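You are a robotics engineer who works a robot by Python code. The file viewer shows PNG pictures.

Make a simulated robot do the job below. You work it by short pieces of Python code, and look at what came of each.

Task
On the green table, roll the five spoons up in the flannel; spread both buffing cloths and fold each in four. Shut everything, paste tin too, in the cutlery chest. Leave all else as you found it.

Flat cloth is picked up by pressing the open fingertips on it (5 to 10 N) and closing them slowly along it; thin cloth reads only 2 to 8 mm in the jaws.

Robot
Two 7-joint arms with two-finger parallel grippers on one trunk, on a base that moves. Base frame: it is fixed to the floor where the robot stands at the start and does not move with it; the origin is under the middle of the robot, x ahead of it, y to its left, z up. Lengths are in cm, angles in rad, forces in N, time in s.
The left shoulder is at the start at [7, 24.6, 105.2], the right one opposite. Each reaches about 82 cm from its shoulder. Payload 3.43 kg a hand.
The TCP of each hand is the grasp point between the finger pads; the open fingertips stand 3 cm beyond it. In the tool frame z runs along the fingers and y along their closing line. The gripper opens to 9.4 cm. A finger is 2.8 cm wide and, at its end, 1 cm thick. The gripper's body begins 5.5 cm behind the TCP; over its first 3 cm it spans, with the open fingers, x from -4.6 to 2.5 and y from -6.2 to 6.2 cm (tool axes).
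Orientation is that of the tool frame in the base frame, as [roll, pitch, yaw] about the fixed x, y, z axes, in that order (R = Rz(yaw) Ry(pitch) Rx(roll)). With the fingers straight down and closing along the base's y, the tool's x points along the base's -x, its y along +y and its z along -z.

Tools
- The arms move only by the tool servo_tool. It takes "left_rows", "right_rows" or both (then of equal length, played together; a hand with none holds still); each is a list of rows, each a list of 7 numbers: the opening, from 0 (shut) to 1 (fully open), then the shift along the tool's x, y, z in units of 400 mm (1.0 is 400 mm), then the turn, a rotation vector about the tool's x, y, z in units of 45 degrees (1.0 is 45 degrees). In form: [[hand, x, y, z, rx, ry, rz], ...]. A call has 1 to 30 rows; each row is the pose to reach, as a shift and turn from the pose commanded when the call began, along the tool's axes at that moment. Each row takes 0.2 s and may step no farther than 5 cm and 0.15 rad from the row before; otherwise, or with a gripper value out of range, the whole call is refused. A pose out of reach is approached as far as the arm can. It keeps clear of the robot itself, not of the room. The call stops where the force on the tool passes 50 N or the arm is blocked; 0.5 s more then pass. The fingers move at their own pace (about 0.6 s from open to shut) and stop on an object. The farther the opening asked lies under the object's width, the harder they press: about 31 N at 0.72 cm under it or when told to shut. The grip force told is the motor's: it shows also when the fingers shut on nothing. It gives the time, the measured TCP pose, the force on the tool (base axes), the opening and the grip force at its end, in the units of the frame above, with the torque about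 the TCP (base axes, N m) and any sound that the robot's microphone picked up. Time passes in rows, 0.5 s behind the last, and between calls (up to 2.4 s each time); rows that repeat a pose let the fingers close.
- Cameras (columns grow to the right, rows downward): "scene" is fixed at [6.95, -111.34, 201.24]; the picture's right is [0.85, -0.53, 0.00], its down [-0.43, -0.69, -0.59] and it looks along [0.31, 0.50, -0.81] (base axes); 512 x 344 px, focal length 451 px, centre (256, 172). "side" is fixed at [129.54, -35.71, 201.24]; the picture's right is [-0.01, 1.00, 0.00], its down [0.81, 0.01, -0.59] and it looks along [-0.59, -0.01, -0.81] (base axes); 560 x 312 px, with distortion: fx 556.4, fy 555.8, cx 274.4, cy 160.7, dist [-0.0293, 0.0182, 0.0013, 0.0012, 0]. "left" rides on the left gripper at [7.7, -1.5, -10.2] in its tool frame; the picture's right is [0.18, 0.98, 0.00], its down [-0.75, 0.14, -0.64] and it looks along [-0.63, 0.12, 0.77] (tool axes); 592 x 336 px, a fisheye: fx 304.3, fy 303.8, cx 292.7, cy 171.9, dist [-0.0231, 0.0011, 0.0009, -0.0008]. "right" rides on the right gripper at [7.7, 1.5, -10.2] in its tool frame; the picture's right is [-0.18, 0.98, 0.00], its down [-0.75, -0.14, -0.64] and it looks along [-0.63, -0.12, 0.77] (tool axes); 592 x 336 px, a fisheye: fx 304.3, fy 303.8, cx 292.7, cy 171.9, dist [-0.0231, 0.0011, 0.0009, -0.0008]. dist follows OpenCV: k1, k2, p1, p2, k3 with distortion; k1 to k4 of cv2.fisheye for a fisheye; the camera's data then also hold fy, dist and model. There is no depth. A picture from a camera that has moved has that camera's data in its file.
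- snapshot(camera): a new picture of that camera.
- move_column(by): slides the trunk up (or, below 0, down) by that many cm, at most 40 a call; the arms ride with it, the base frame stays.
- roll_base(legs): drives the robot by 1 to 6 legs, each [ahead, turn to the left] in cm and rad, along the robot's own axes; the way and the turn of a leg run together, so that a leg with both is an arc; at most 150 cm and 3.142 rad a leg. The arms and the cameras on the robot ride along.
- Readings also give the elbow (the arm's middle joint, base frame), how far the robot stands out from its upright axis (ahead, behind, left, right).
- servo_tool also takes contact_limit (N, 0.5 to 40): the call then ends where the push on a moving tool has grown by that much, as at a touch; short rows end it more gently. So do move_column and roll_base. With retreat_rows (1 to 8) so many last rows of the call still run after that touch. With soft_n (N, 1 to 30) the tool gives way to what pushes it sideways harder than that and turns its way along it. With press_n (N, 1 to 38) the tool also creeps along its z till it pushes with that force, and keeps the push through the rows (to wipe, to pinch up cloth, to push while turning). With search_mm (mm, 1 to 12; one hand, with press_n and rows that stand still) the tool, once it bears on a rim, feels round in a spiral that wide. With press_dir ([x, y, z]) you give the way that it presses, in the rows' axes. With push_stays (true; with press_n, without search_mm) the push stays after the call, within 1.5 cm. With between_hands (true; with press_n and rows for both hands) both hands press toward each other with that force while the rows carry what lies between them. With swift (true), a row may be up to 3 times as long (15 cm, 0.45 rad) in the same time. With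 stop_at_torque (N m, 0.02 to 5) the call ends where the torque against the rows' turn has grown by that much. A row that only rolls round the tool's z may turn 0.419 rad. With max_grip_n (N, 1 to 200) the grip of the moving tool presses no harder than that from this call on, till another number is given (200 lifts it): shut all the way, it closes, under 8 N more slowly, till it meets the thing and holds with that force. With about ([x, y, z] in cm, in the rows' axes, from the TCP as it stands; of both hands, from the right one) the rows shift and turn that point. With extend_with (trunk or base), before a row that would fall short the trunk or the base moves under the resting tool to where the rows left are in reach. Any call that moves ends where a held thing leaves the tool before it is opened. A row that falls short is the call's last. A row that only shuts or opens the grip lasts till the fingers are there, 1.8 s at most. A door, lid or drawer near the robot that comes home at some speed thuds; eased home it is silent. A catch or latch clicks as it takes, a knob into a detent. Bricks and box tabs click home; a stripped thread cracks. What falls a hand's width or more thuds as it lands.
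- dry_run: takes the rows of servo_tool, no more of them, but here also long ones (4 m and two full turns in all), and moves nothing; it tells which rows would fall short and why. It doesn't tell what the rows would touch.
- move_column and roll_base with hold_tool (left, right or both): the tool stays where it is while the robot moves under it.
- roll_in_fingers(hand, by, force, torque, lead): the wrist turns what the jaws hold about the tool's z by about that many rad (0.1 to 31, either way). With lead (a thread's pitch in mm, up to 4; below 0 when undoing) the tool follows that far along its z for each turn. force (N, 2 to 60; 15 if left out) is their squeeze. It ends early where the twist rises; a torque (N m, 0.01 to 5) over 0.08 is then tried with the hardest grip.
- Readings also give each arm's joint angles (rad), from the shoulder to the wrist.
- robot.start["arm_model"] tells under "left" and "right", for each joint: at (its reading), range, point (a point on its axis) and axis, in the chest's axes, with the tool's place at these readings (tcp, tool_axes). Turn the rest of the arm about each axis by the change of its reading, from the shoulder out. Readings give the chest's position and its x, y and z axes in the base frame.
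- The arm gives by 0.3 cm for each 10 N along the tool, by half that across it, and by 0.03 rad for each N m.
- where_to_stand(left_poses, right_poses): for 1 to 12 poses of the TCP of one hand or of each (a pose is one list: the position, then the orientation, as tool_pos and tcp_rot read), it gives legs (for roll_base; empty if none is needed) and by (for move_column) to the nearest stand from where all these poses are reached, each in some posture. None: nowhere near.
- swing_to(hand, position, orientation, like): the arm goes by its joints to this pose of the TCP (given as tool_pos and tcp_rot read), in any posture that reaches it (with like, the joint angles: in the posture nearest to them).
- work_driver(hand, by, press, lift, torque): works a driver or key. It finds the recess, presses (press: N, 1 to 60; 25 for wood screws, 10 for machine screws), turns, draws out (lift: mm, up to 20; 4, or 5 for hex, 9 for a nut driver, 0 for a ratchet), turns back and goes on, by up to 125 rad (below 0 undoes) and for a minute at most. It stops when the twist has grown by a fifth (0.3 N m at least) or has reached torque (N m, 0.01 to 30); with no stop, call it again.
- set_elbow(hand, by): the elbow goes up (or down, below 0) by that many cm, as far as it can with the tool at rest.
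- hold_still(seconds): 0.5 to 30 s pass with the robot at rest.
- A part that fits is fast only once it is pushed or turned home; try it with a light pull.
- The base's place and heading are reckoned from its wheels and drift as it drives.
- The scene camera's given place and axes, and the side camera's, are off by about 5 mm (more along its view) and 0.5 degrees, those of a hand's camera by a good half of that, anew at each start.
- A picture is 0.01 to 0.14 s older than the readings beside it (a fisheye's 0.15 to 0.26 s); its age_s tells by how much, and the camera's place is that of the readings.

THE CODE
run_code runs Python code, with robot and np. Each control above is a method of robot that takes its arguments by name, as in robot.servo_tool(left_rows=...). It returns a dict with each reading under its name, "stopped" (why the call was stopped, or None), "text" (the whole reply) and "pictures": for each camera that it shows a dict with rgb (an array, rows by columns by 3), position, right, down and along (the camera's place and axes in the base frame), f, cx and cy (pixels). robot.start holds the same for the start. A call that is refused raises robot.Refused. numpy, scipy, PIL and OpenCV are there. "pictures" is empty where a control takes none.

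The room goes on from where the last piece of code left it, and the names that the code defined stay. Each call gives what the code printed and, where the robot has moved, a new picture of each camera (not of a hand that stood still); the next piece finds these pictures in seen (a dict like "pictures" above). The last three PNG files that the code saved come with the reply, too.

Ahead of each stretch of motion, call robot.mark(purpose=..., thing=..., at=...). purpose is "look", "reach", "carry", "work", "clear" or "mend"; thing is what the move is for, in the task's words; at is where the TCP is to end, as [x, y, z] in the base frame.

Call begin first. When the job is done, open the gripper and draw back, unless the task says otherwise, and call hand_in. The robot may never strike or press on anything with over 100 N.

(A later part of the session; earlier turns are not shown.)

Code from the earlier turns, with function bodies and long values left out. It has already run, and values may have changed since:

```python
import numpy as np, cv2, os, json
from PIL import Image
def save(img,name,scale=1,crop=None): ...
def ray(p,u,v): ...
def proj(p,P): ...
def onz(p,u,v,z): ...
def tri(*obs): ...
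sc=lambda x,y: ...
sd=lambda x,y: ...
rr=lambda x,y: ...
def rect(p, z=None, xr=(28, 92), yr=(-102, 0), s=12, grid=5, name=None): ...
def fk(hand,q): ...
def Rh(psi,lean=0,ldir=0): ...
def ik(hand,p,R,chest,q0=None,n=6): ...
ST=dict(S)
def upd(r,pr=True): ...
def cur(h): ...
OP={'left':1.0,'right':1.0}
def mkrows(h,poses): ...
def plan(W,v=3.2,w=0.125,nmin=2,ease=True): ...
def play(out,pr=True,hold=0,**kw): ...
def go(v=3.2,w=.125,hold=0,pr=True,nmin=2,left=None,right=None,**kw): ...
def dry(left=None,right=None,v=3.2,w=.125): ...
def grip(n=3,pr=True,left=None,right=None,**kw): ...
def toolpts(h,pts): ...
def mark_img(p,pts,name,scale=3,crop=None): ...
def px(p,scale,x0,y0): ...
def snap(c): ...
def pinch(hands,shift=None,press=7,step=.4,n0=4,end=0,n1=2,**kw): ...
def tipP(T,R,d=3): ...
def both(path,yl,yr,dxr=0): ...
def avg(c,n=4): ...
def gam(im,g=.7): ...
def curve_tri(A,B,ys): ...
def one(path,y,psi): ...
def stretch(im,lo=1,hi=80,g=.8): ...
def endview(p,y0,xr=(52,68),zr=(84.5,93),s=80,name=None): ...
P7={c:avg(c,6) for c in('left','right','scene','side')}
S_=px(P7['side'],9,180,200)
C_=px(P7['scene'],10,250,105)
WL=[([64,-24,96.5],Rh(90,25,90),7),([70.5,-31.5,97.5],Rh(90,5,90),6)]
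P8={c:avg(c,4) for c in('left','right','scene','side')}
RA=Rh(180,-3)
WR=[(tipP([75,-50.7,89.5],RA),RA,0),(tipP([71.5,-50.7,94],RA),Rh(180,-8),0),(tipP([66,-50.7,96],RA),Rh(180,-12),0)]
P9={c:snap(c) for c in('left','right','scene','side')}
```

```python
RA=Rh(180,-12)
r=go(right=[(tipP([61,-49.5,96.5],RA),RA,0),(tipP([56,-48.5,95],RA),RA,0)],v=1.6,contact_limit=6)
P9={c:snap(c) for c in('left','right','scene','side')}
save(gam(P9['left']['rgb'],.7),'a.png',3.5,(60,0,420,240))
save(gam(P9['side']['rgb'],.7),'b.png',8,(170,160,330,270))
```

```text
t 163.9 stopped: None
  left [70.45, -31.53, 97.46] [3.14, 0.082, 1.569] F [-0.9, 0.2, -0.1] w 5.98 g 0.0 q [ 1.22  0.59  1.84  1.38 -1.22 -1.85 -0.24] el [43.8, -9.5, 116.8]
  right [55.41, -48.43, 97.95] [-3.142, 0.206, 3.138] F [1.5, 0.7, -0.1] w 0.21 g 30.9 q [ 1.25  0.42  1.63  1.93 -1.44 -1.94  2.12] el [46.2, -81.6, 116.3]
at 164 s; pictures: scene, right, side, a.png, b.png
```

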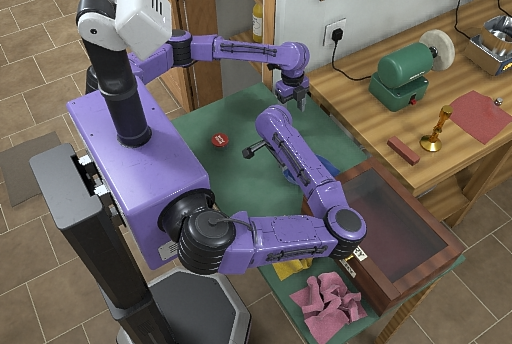

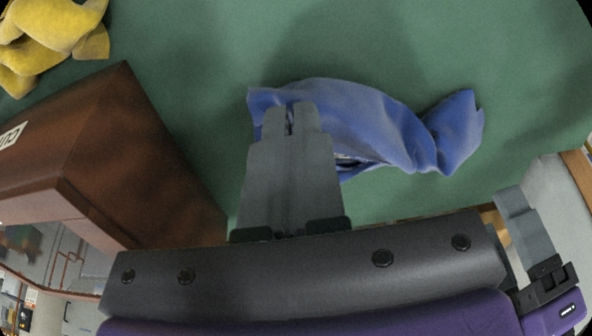

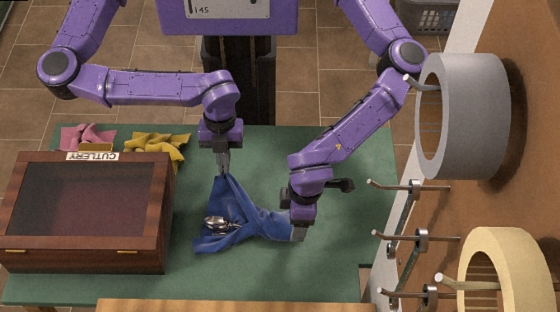

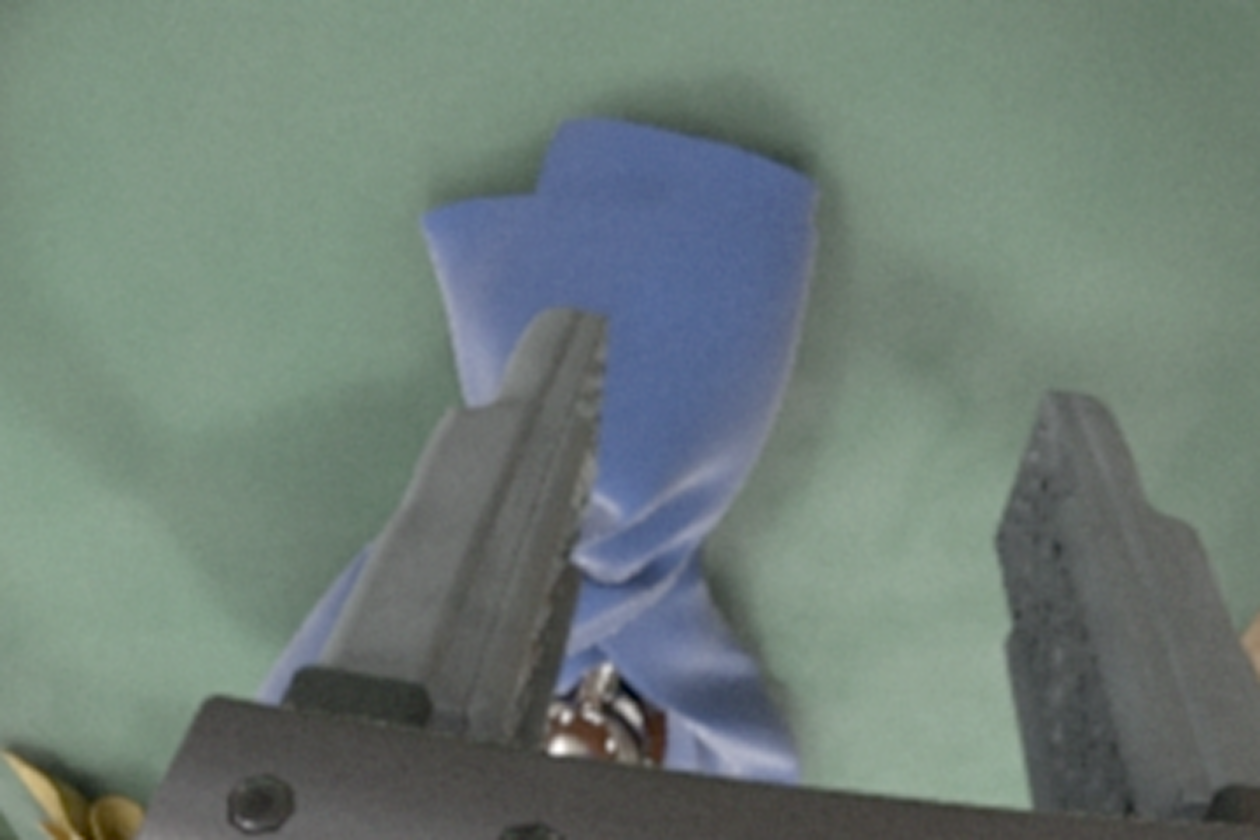

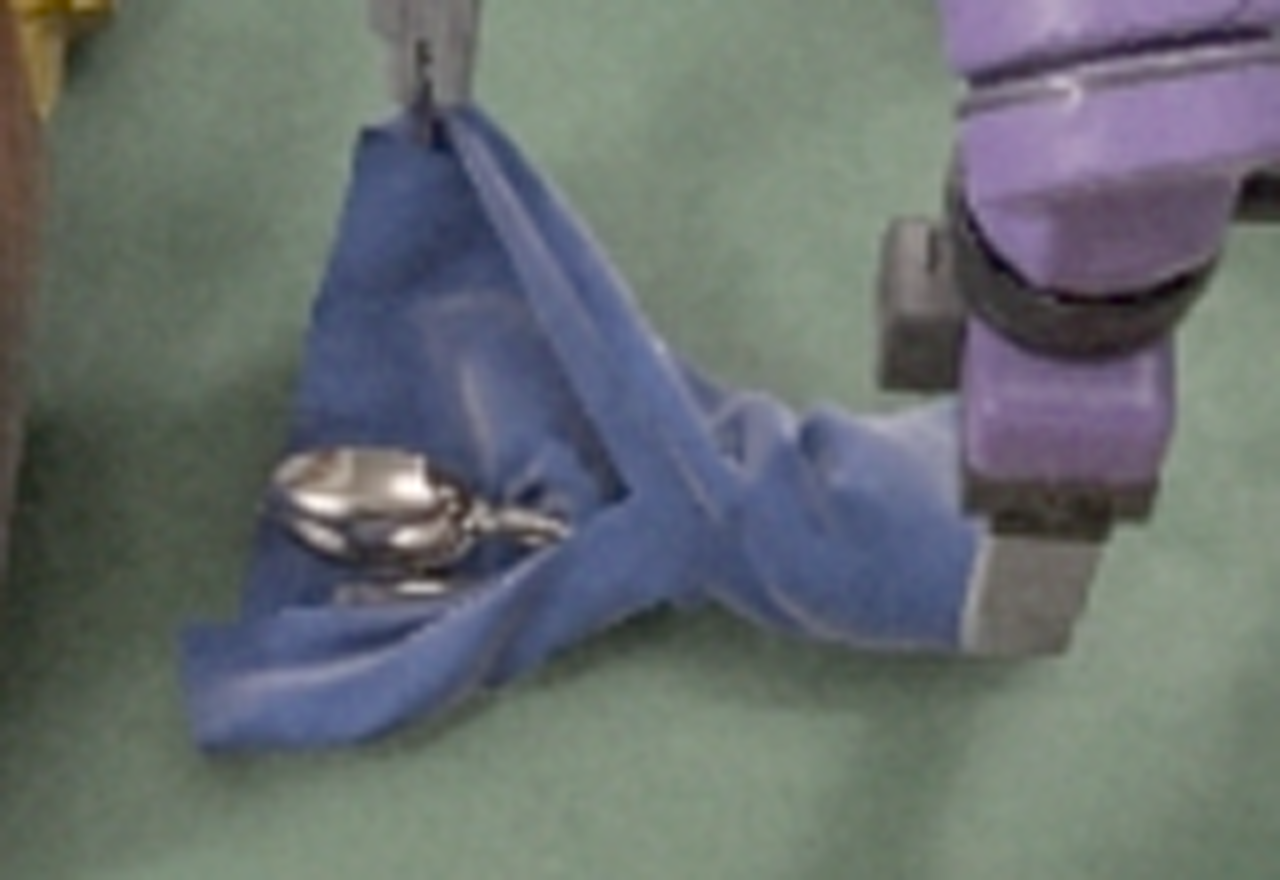

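```python
RA=Rh(180,-5)
r=go(right=[(tipP([61,-47.5,99.5],RA),RA,0),(tipP([66,-46.5,104.5],RA),RA,0)],v=1.6,contact_limit=6)
P9={c:snap(c) for c in('left','right','scene','side')}
save(gam(P9['left']['rgb'],.7),'a.png',3.5,(60,0,420,240))
save(gam(P9['side']['rgb'],.7),'b.png',8,(170,160,330,270))
save(gam(P9['right']['rgb'],.7),'c.png',3.5,(170,0,530,240))
```

```text
t 170.8 stopped: None
  left [70.46, -31.53, 97.46] [3.14, 0.082, 1.569] F [-1.0, 0.5, -0.3] w 5.98 g 0.0 q [ 1.22  0.59  1.84  1.38 -1.22 -1.85 -0.24] el [43.8, -9.5, 116.8]
  right [65.64, -46.52, 107.44] [-3.138, 0.087, -3.142] F [0.0, 0.4, -1.2] w 0.21 g 31.2 q [ 1.45  0.22  1.76  1.42 -1.09 -2.08  1.87] el [48.6, -76.0, 122.0]
at 171 s; pictures: scene, right, side, a.png, b.png, c.png
```

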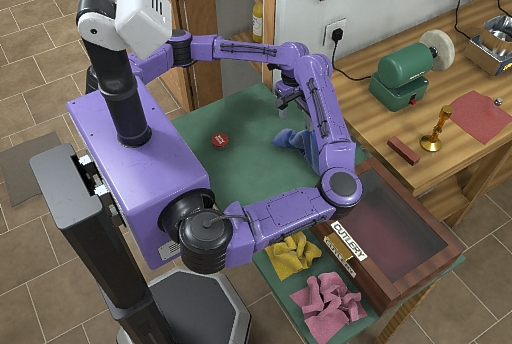

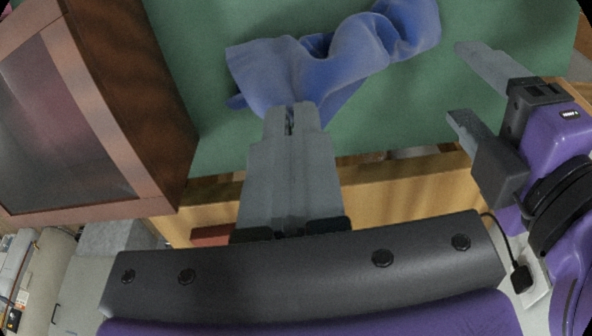

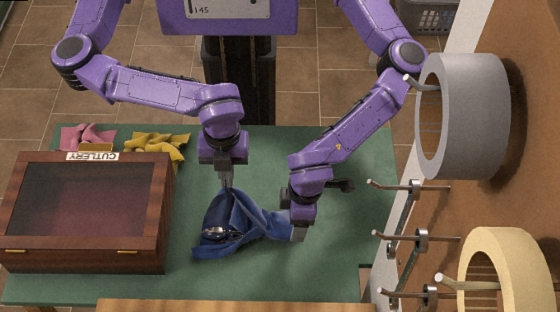

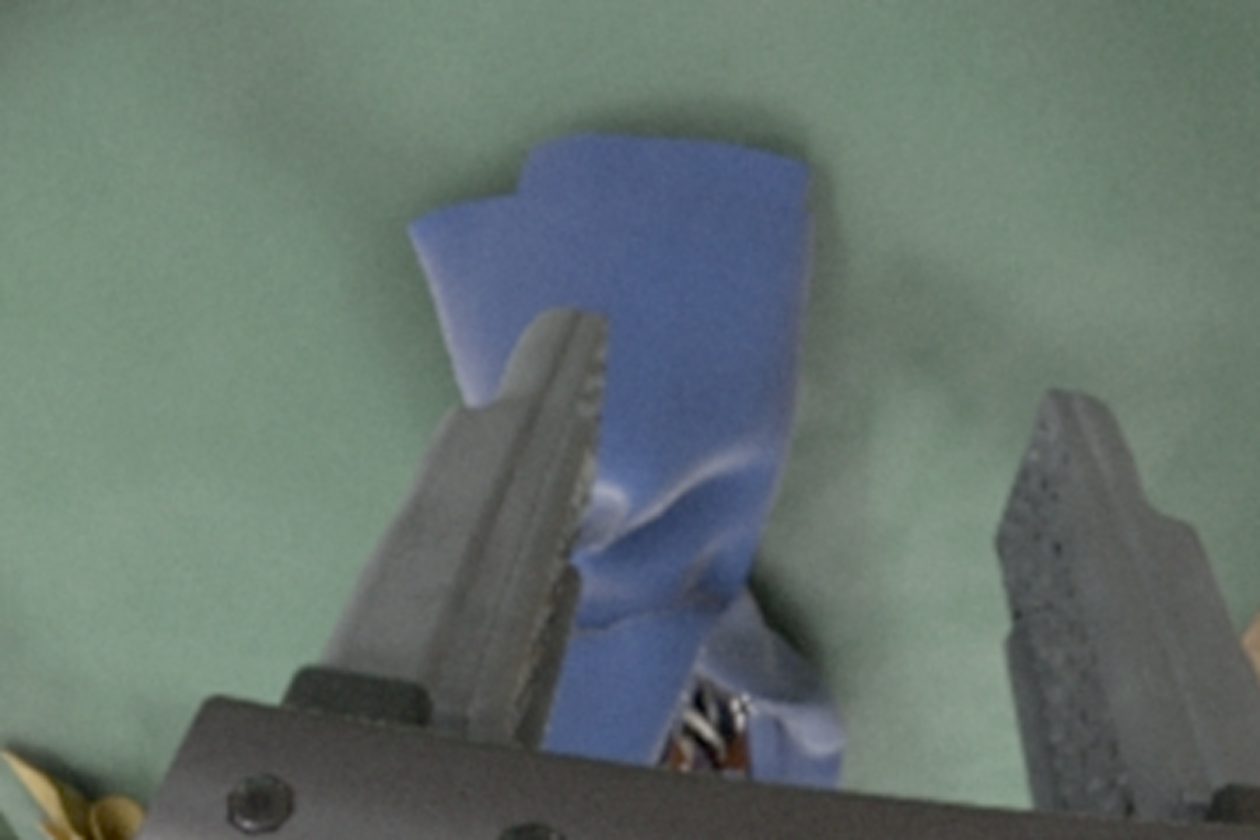

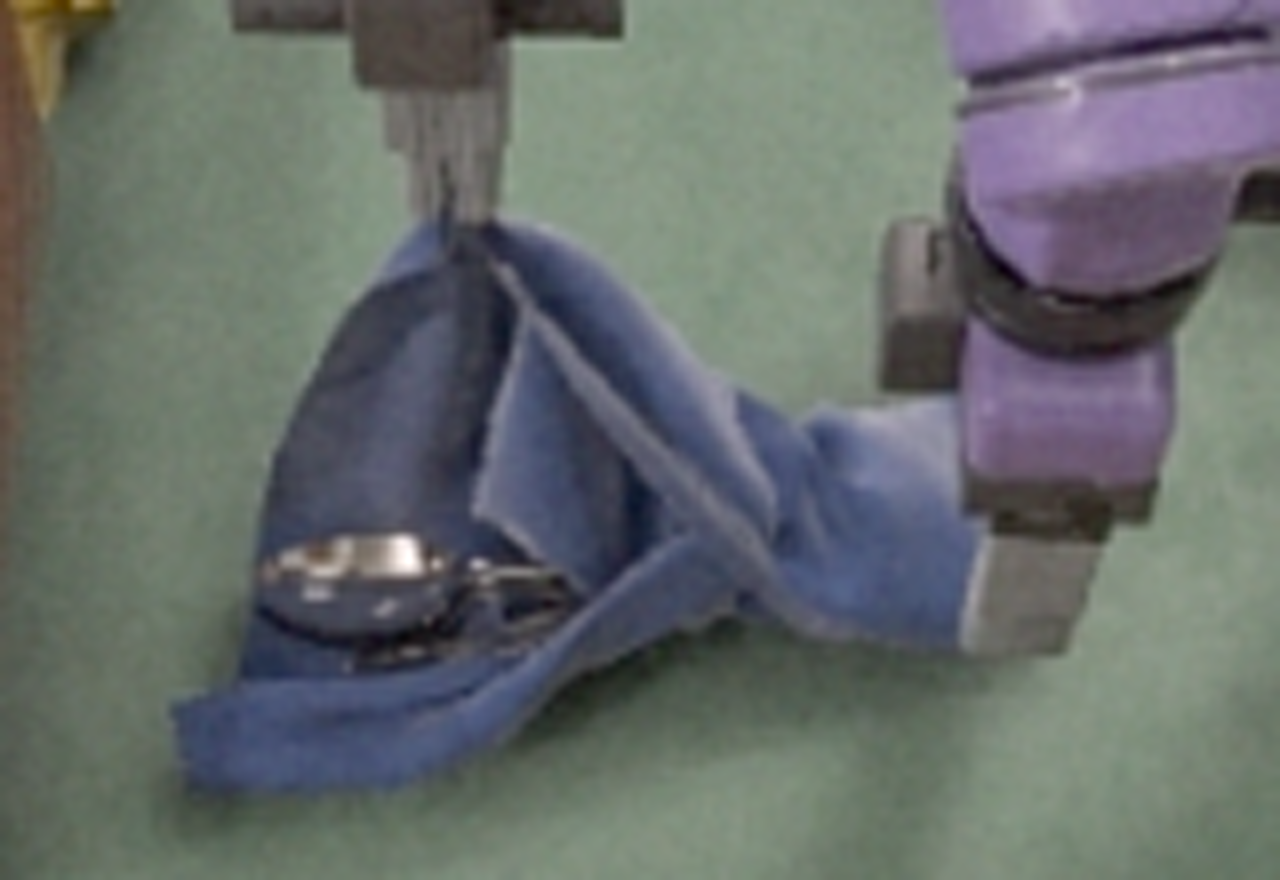

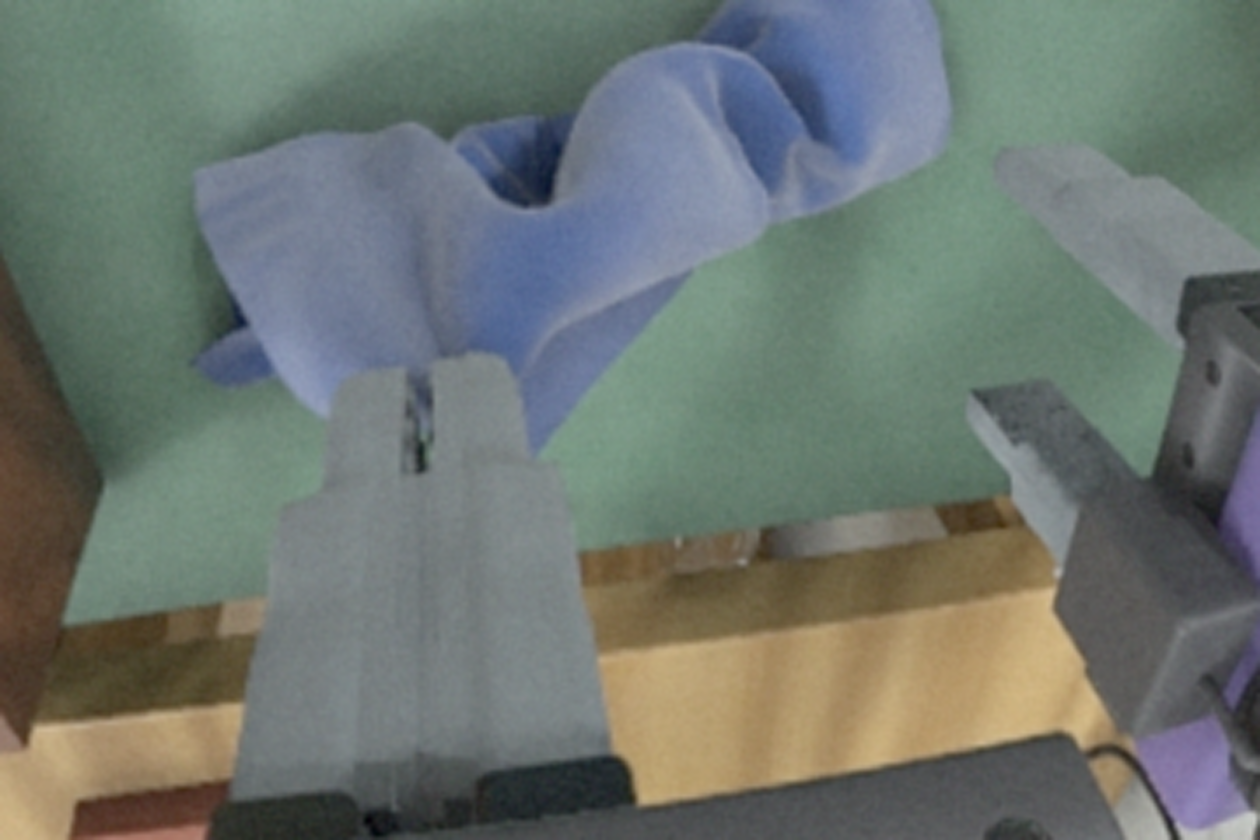

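```python
pL=avg('left');a=rect(pL,z=87.8,xr=(58,78),yr=(-48,-26),s=30,grid=1)
b=rect(avg('side'),z=87.8,xr=(58,78),yr=(-48,-26),s=30,grid=1)
Image.fromarray(gam(np.hstack([a,b]))).save('a.png')
save(gam(avg('scene')['rgb']),'b.png',12,(260,110,340,185))
```

```text
at 172 s; pictures: a.png, b.png
```

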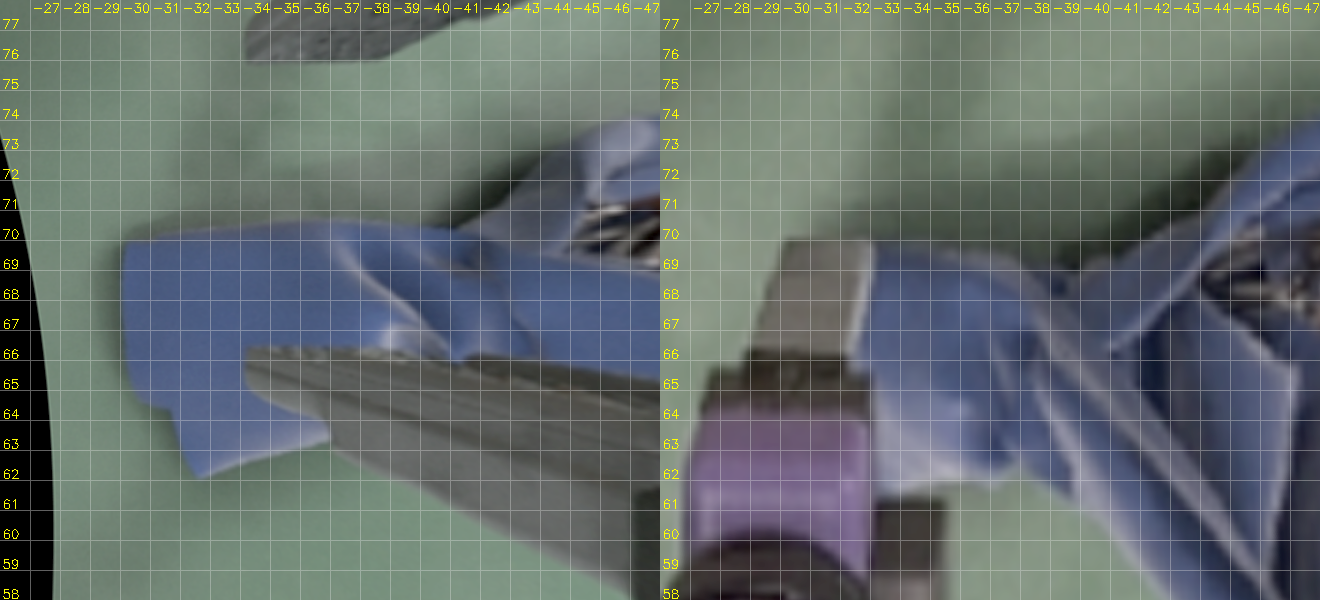

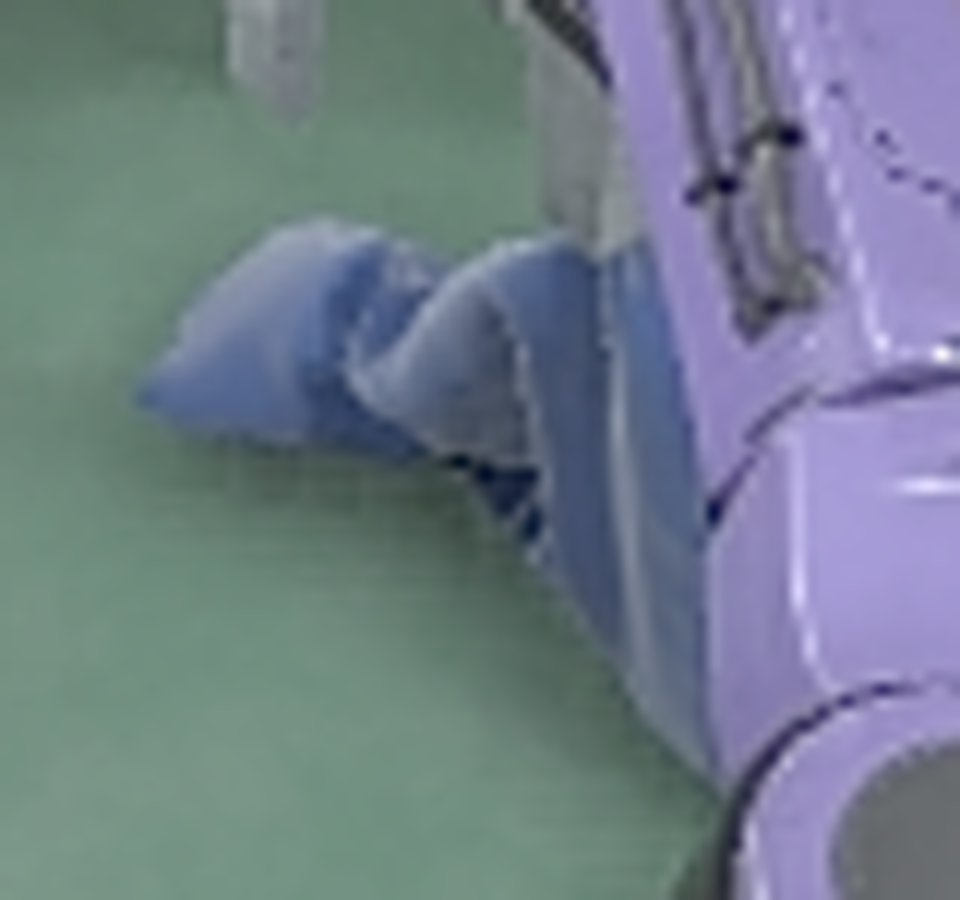

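```python
RA=Rh(180,-10)
r=go(right=[(tipP([61,-47.8,100],RA),RA,0),(tipP([56.5,-48.5,95.8],RA),RA,0)],left=one([(69.5,92.5,0,1),(68.6,90.2,0,0)],-34,90),v=2,pr=False)
r=go(left=one([(68.6,87.3,0,0)],-34,90),v=.5,contact_limit=3)
def slide(h,d,n,press,g=None,**kw):
    p,R=cur(h);s=R.T@np.array(d,float)/40;g=OP[h] if g is None else g
    return [[float(g),*[float(x) for x in s*(i+1)/n],0,0,0] for i in range(n)]
r=upd(robot.servo_tool(left_rows=slide('left',[-7,0,0],9,3),press_n=3))
P9={c:snap(c) for c in('left','right','scene','side')}
save(gam(P9['left']['rgb'],.7),'a.png',3.5,(120,0,480,240))
save(gam(P9['side']['rgb'],.7),'b.png',8,(170,160,330,270))
```

```text
t 176.0 stopped: None
  left [68.55, -33.98, 90.39] [-3.141, -0.002, 1.569] F [-0.1, -0.1, 1.0] w 0.0 g 24.3 q [ 1.13  0.51  1.77  1.35 -1.39 -1.77 -0.2 ] el [43.9, -11.7, 114.0]
  right [56.03, -48.46, 98.78] [-3.14, 0.174, -3.138] F [0.8, 0.5, 0.4] w 0.21 g 31.4 q [ 1.26  0.41  1.66  1.89 -1.38 -1.96  2.09] el [46.4, -81.4, 116.7]
t 178.3 stopped: None
  left [61.56, -33.99, 90.04] [3.138, -0.002, 1.569] F [1.2, 0.2, 2.4] w 0.0 g 24.1 q [ 1.12  0.67  1.68  1.69 -1.41 -1.73 -0.03] el [41.6, -7.5, 114.5]
  right [56.01, -48.46, 98.78] [-3.14, 0.174, -3.138] F [0.5, 0.2, 0.2] w 0.21 g 30.6 q [ 1.26  0.41  1.66  1.89 -1.38 -1.96  2.09] el [46.4, -81.4, 116.7]
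at 178 s; pictures: scene, right, left, side, a.png, b.png
```

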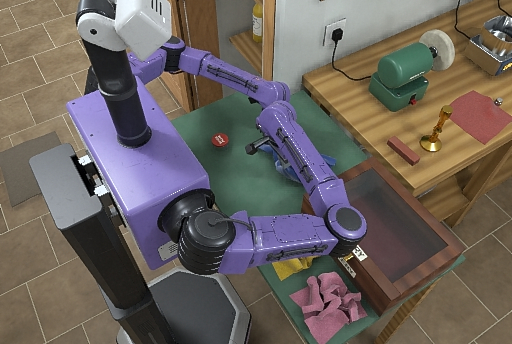

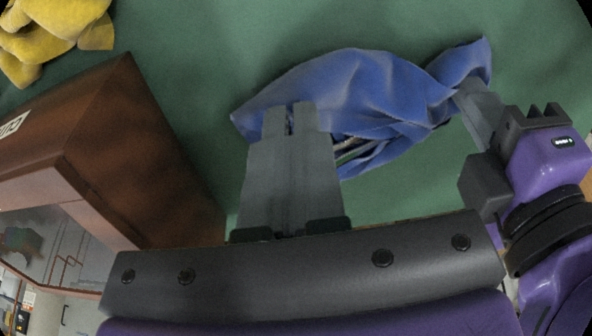

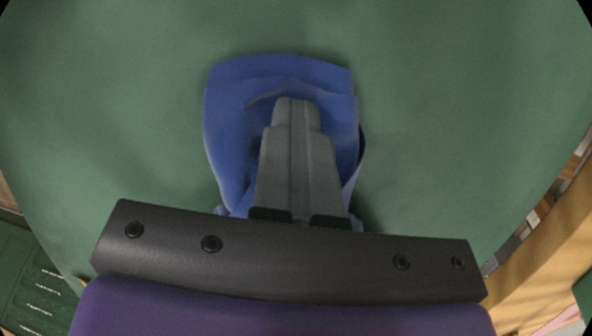

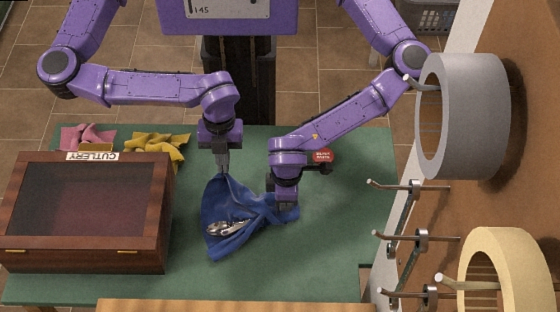

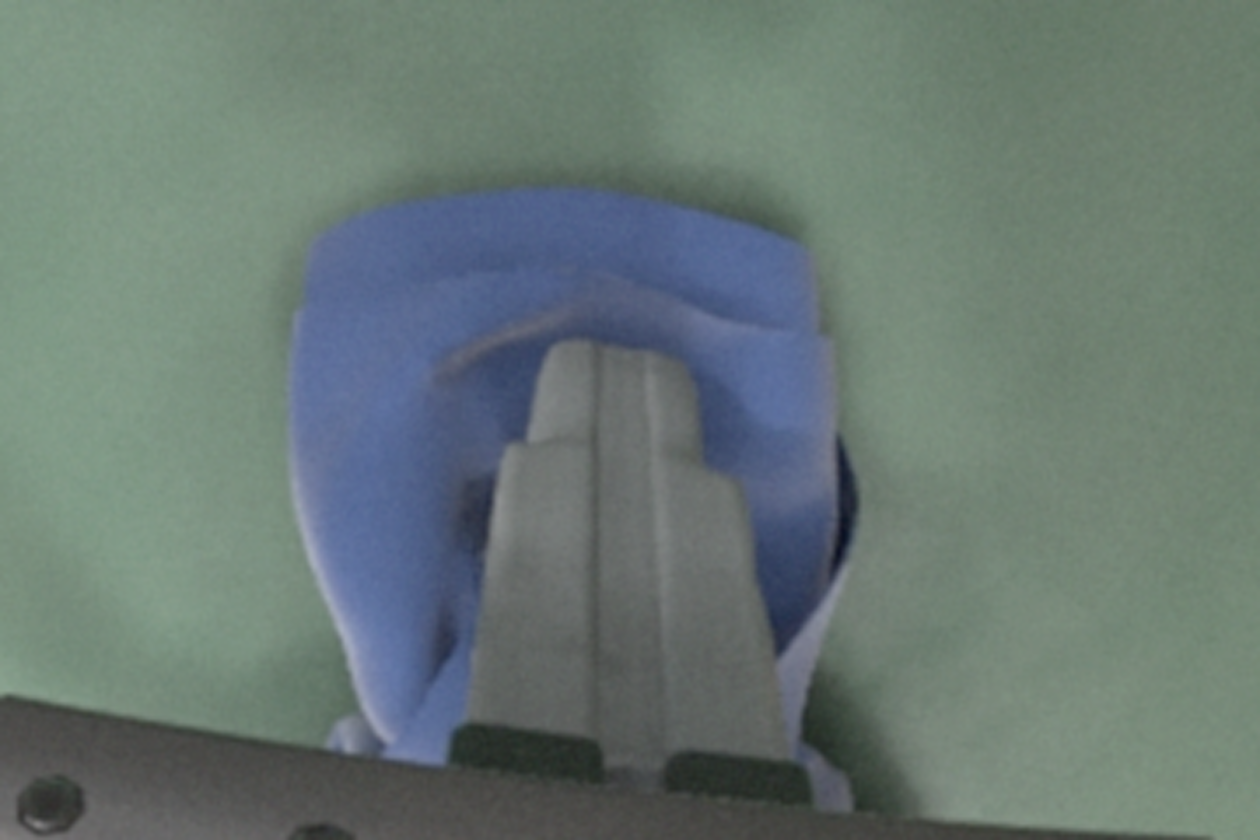

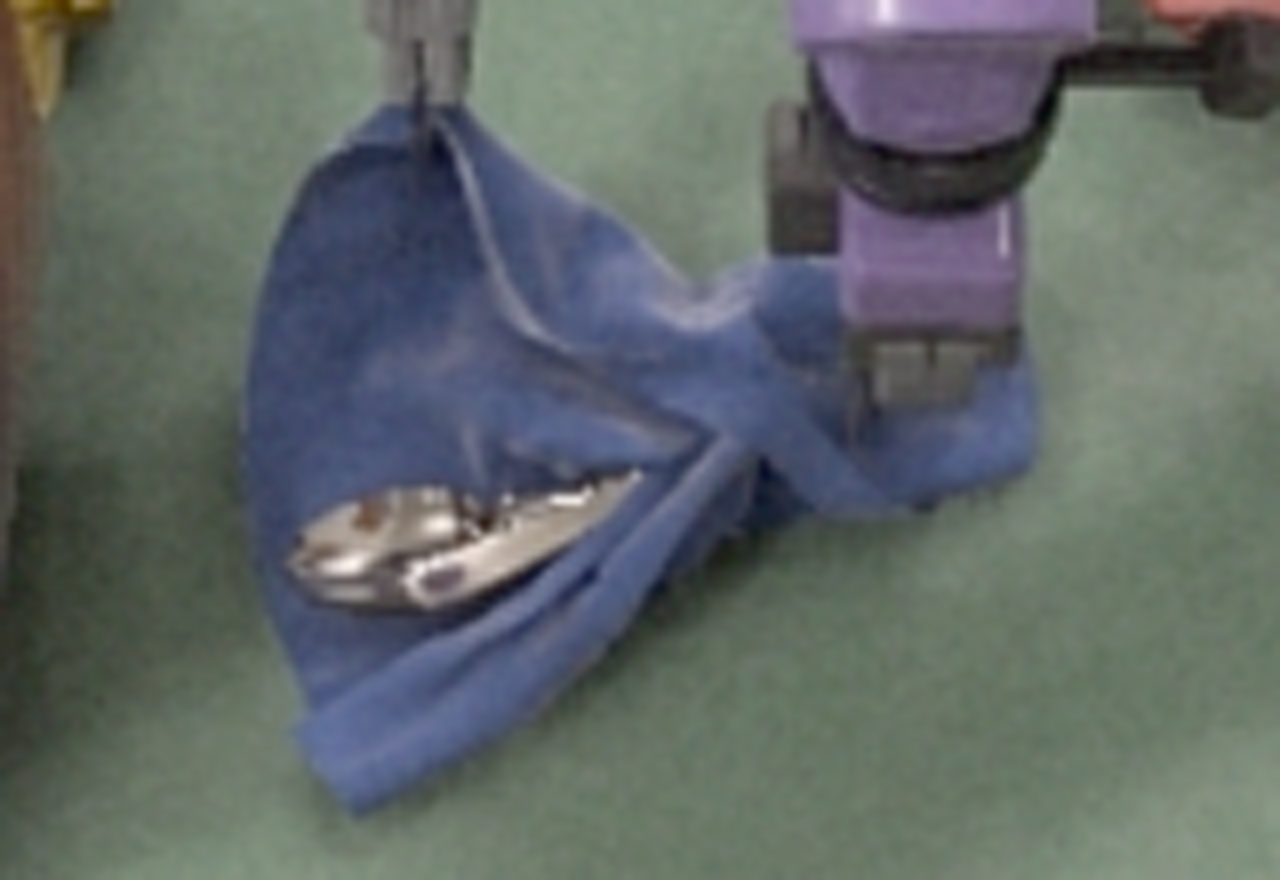

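```python
r=go(left=one([(62,90,0,1),(65.5,92.5,0,4)],-33.5,90),v=2,pr=False)
P9={c:avg(c) for c in('left','right','scene','side')}
save(gam(P9['left']['rgb'],.7),'a.png',4,(110,0,420,240))
save(gam(P9['right']['rgb'],.7),'b.png',4,(220,10,520,210))
save(gam(P9['side']['rgb'],.7),'c.png',9,(185,165,325,270))
```

```text
at 180 s; pictures: scene, left, side, a.png, b.png, c.png
```

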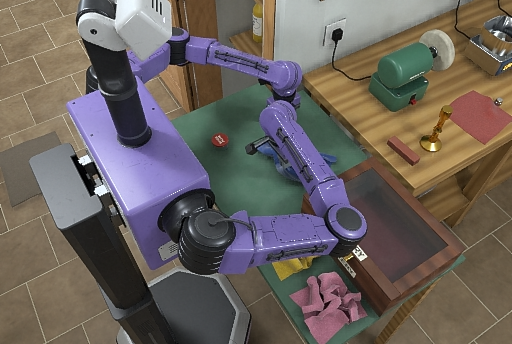

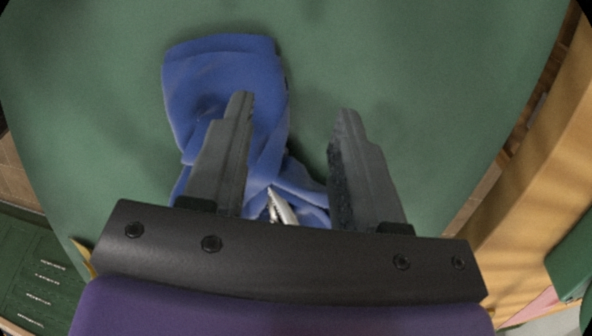

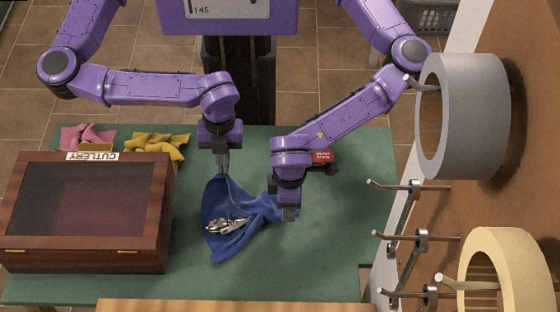

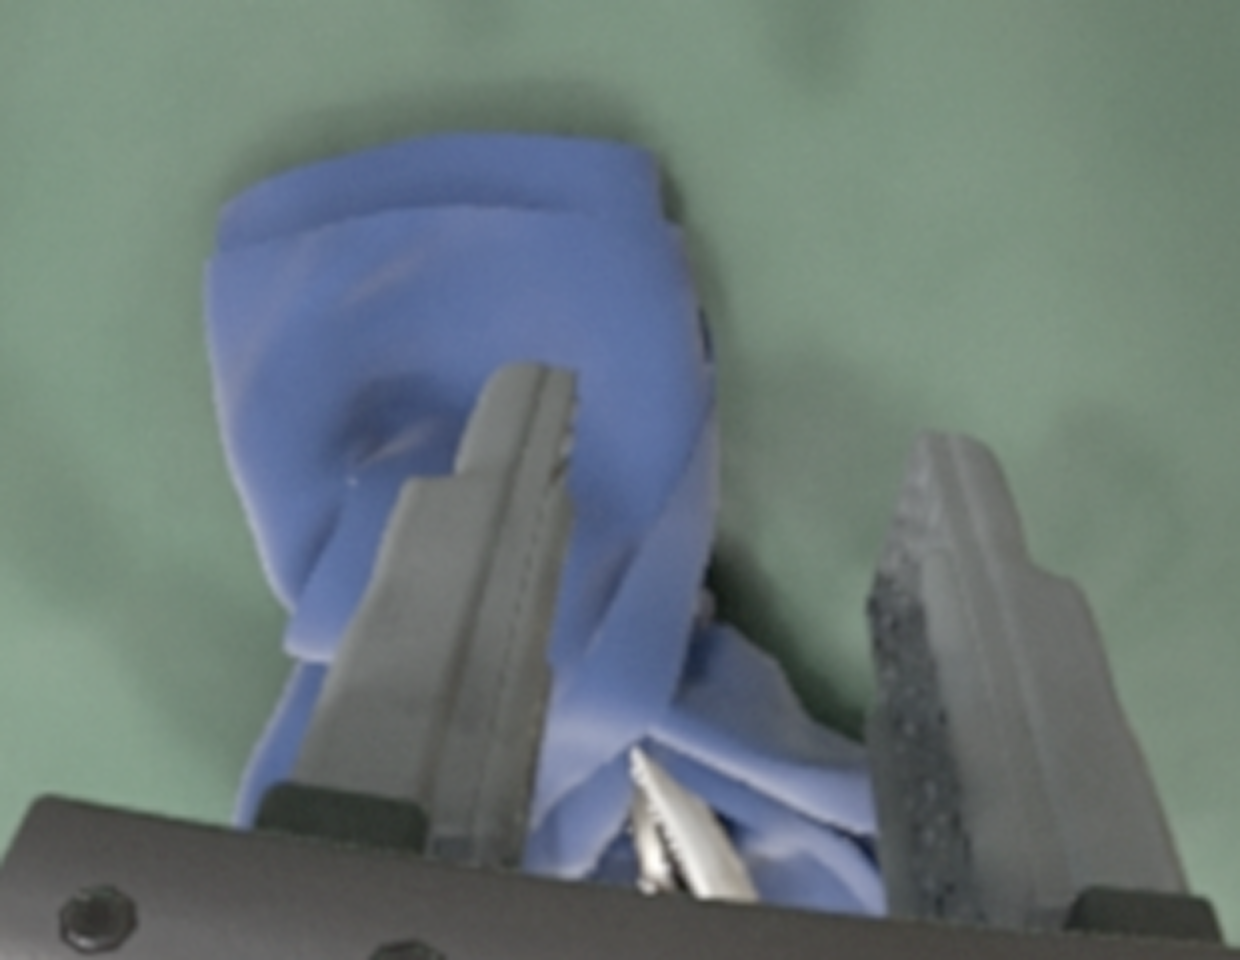

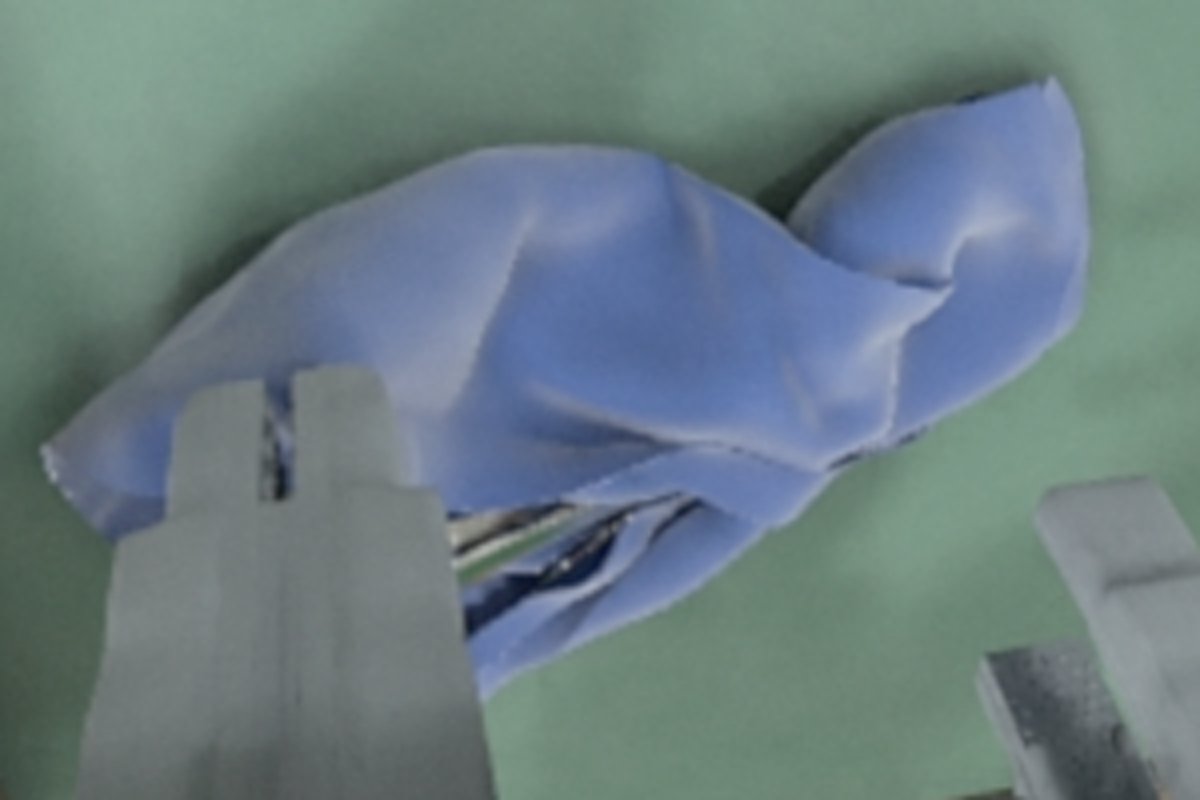

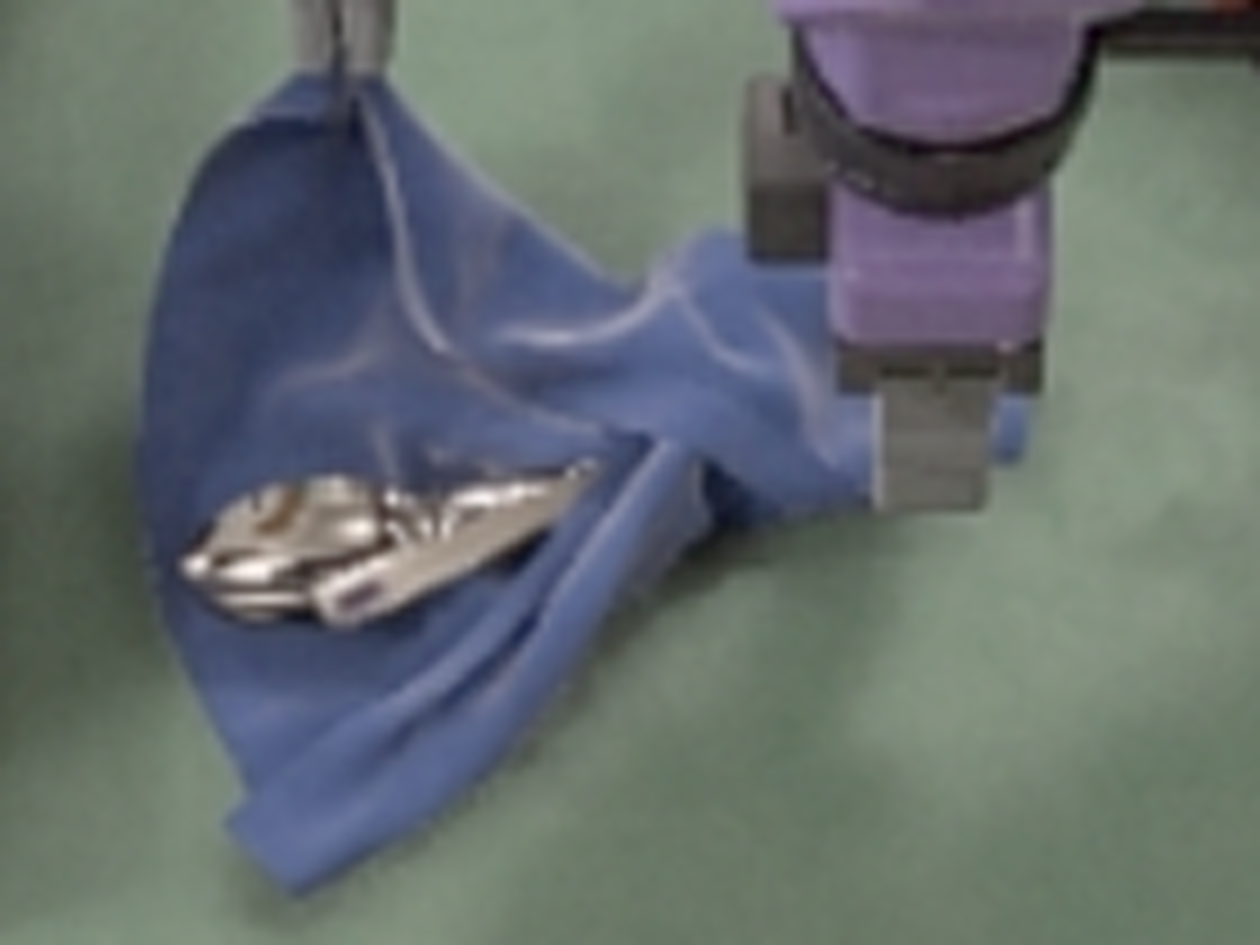

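```python
L_=px(P9['left'],4,110,0);R_=px(P9['right'],4,220,10);S_=px(P9['side'],9,185,165)
print('cross',tri(L_(655,728),S_(675,438)), tri(R_(700,497),S_(660,440)))
print('peak',tri(R_(950,288),S_(680,280)),tri(R_(950,288),L_(290,650)))
print('band',tri(L_(712,560),S_(770,515)),tri(R_(830,470),S_(740,400)),tri(R_(830,470),L_(590,650)))
print('inner right corner',onz(*S_(295,893),86.3),onz(*S_(228,822),86.6))
print('left end',tri(L_(655,150),R_(1080,320)),tri(L_(220,205),R_(1052,78)))
print('spoon tip',tri(S_(185,565),S_(185,566)) if False else onz(*S_(185,565),87.5),onz(*S_(330,610),88.5))
a=rect(P9['left'],z=89.5,xr=(52,74),yr=(-50,-28),s=28,grid=1)
b=rect(P9['right'],z=89.5,xr=(52,74),yr=(-50,-28),s=28,grid=1)
c=rect(P9['side'],z=89.5,xr=(52,74),yr=(-50,-28),s=28,grid=1)
Image.fromarray(gam(np.hstack([a,b,c]))).save('a.png')
```

```text
cross (array([ 64.87, -39.76,  90.49]), [0.56, 0.56]) (array([ 64.14, -40.78,  89.9 ]), [0.31, 0.31])
peak (array([ 58.98, -38.61,  91.09]), [1.69, 1.69]) (array([ 58.89, -37.39,  91.46]), [0.63, 0.63])
band (array([ 65.62, -37.43,  88.37]), [0.32, 0.32]) (array([ 63.23, -38.48,  90.55]), [0.04, 0.04]) (array([ 63.95, -38.21,  89.89]), [0.06, 0.06])
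inner right corner [ 75.17234943 -49.35975085  86.3       ] [ 73.39427828 -51.15616352  86.6       ]
left end (array([ 63.33, -30.41,  86.72]), [0.47, 0.47]) (array([ 56.49, -32.44,  86.71]), [0.08, 0.08])
spoon tip [ 66.55893876 -52.74449532  87.5       ] [ 68.35590729 -48.78817484  88.5       ]
at 180 s; pictures: a.png
```

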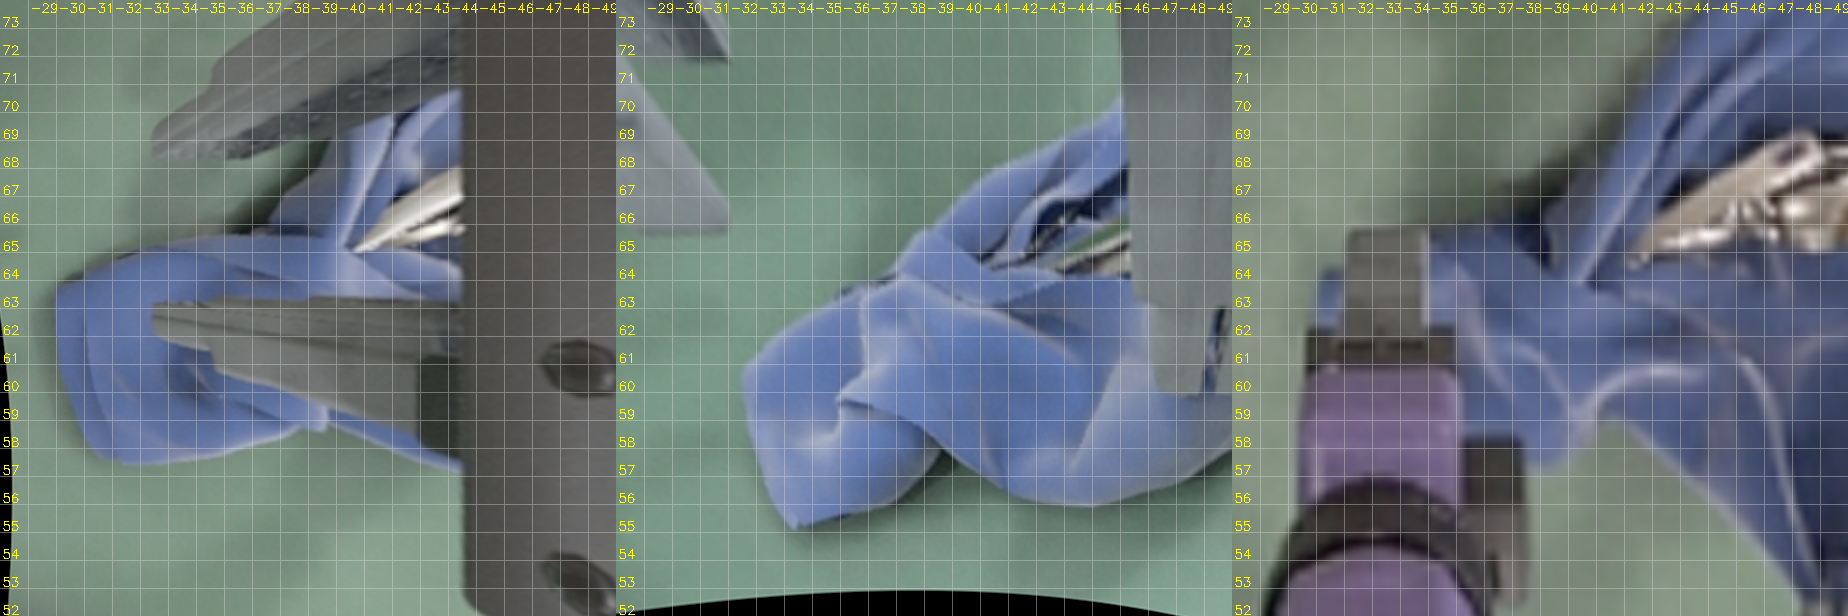

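```python
RB=Rh(180)
WL=[([64.5,-35,97],Rh(135),4.6),([62.7,-37.6,95.5],RB,4.6),([62.7,-37.7,91.9],RB,4.6)]
RA=Rh(180,-14)
WR=[(tipP([56,-49,95.4],RA),RA,0),(tipP([55.5,-49.5,95],RA),RA,0),(None,None,0)]
dry(left=WL,right=WR)
r=go(left=WL,right=WR,v=1.8)
p0=snap('left')
r=upd(robot.servo_tool(left_rows=[[w/9.41,0,0,0,0,0,0] for w in(3.8,3,2.2,1.4,0,0)],max_grip_n=12));OP['left']=0
p1=snap('left')
save(gam(np.hstack([p0['rgb'][0:240,140:440],p1['rgb'][0:240,140:440]])),'a.png',2.3)
```

```text
16 rows; every row is in reach
t 183.9 stopped: None
  left [62.7, -37.76, 91.95] [3.138, 0.002, 3.138] F [-0.5, 0.1, 0.2] w 4.6 g 0.1 q [ 1.3   0.56  1.52  1.62 -1.31 -1.67  1.58] el [44.6, -10.3, 117.7]
  right [54.83, -49.52, 97.93] [3.14, 0.248, -3.14] F [0.5, 1.1, 0.5] w 0.21 g 30.6 q [ 1.25  0.47  1.62  2.   -1.49 -1.93  2.14] el [45.7, -82.9, 116.3]
t 187.6 stopped: None
  left [62.74, -37.76, 91.96] [-3.138, -0.002, 3.138] F [-1.5, -0.9, 2.2] w 0.3 g 12.9 q [ 1.3   0.56  1.52  1.61 -1.3  -1.66  1.57] el [44.6, -10.3, 117.7]
  right [54.84, -49.49, 97.9] [3.138, 0.25, -3.14] F [1.7, 2.3, -0.4] w 0.21 g 30.4 q [ 1.25  0.47  1.62  2.   -1.5  -1.93  2.14] el [45.7, -82.9, 116.3]
at 188 s; pictures: scene, right, left, side, a.png
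```

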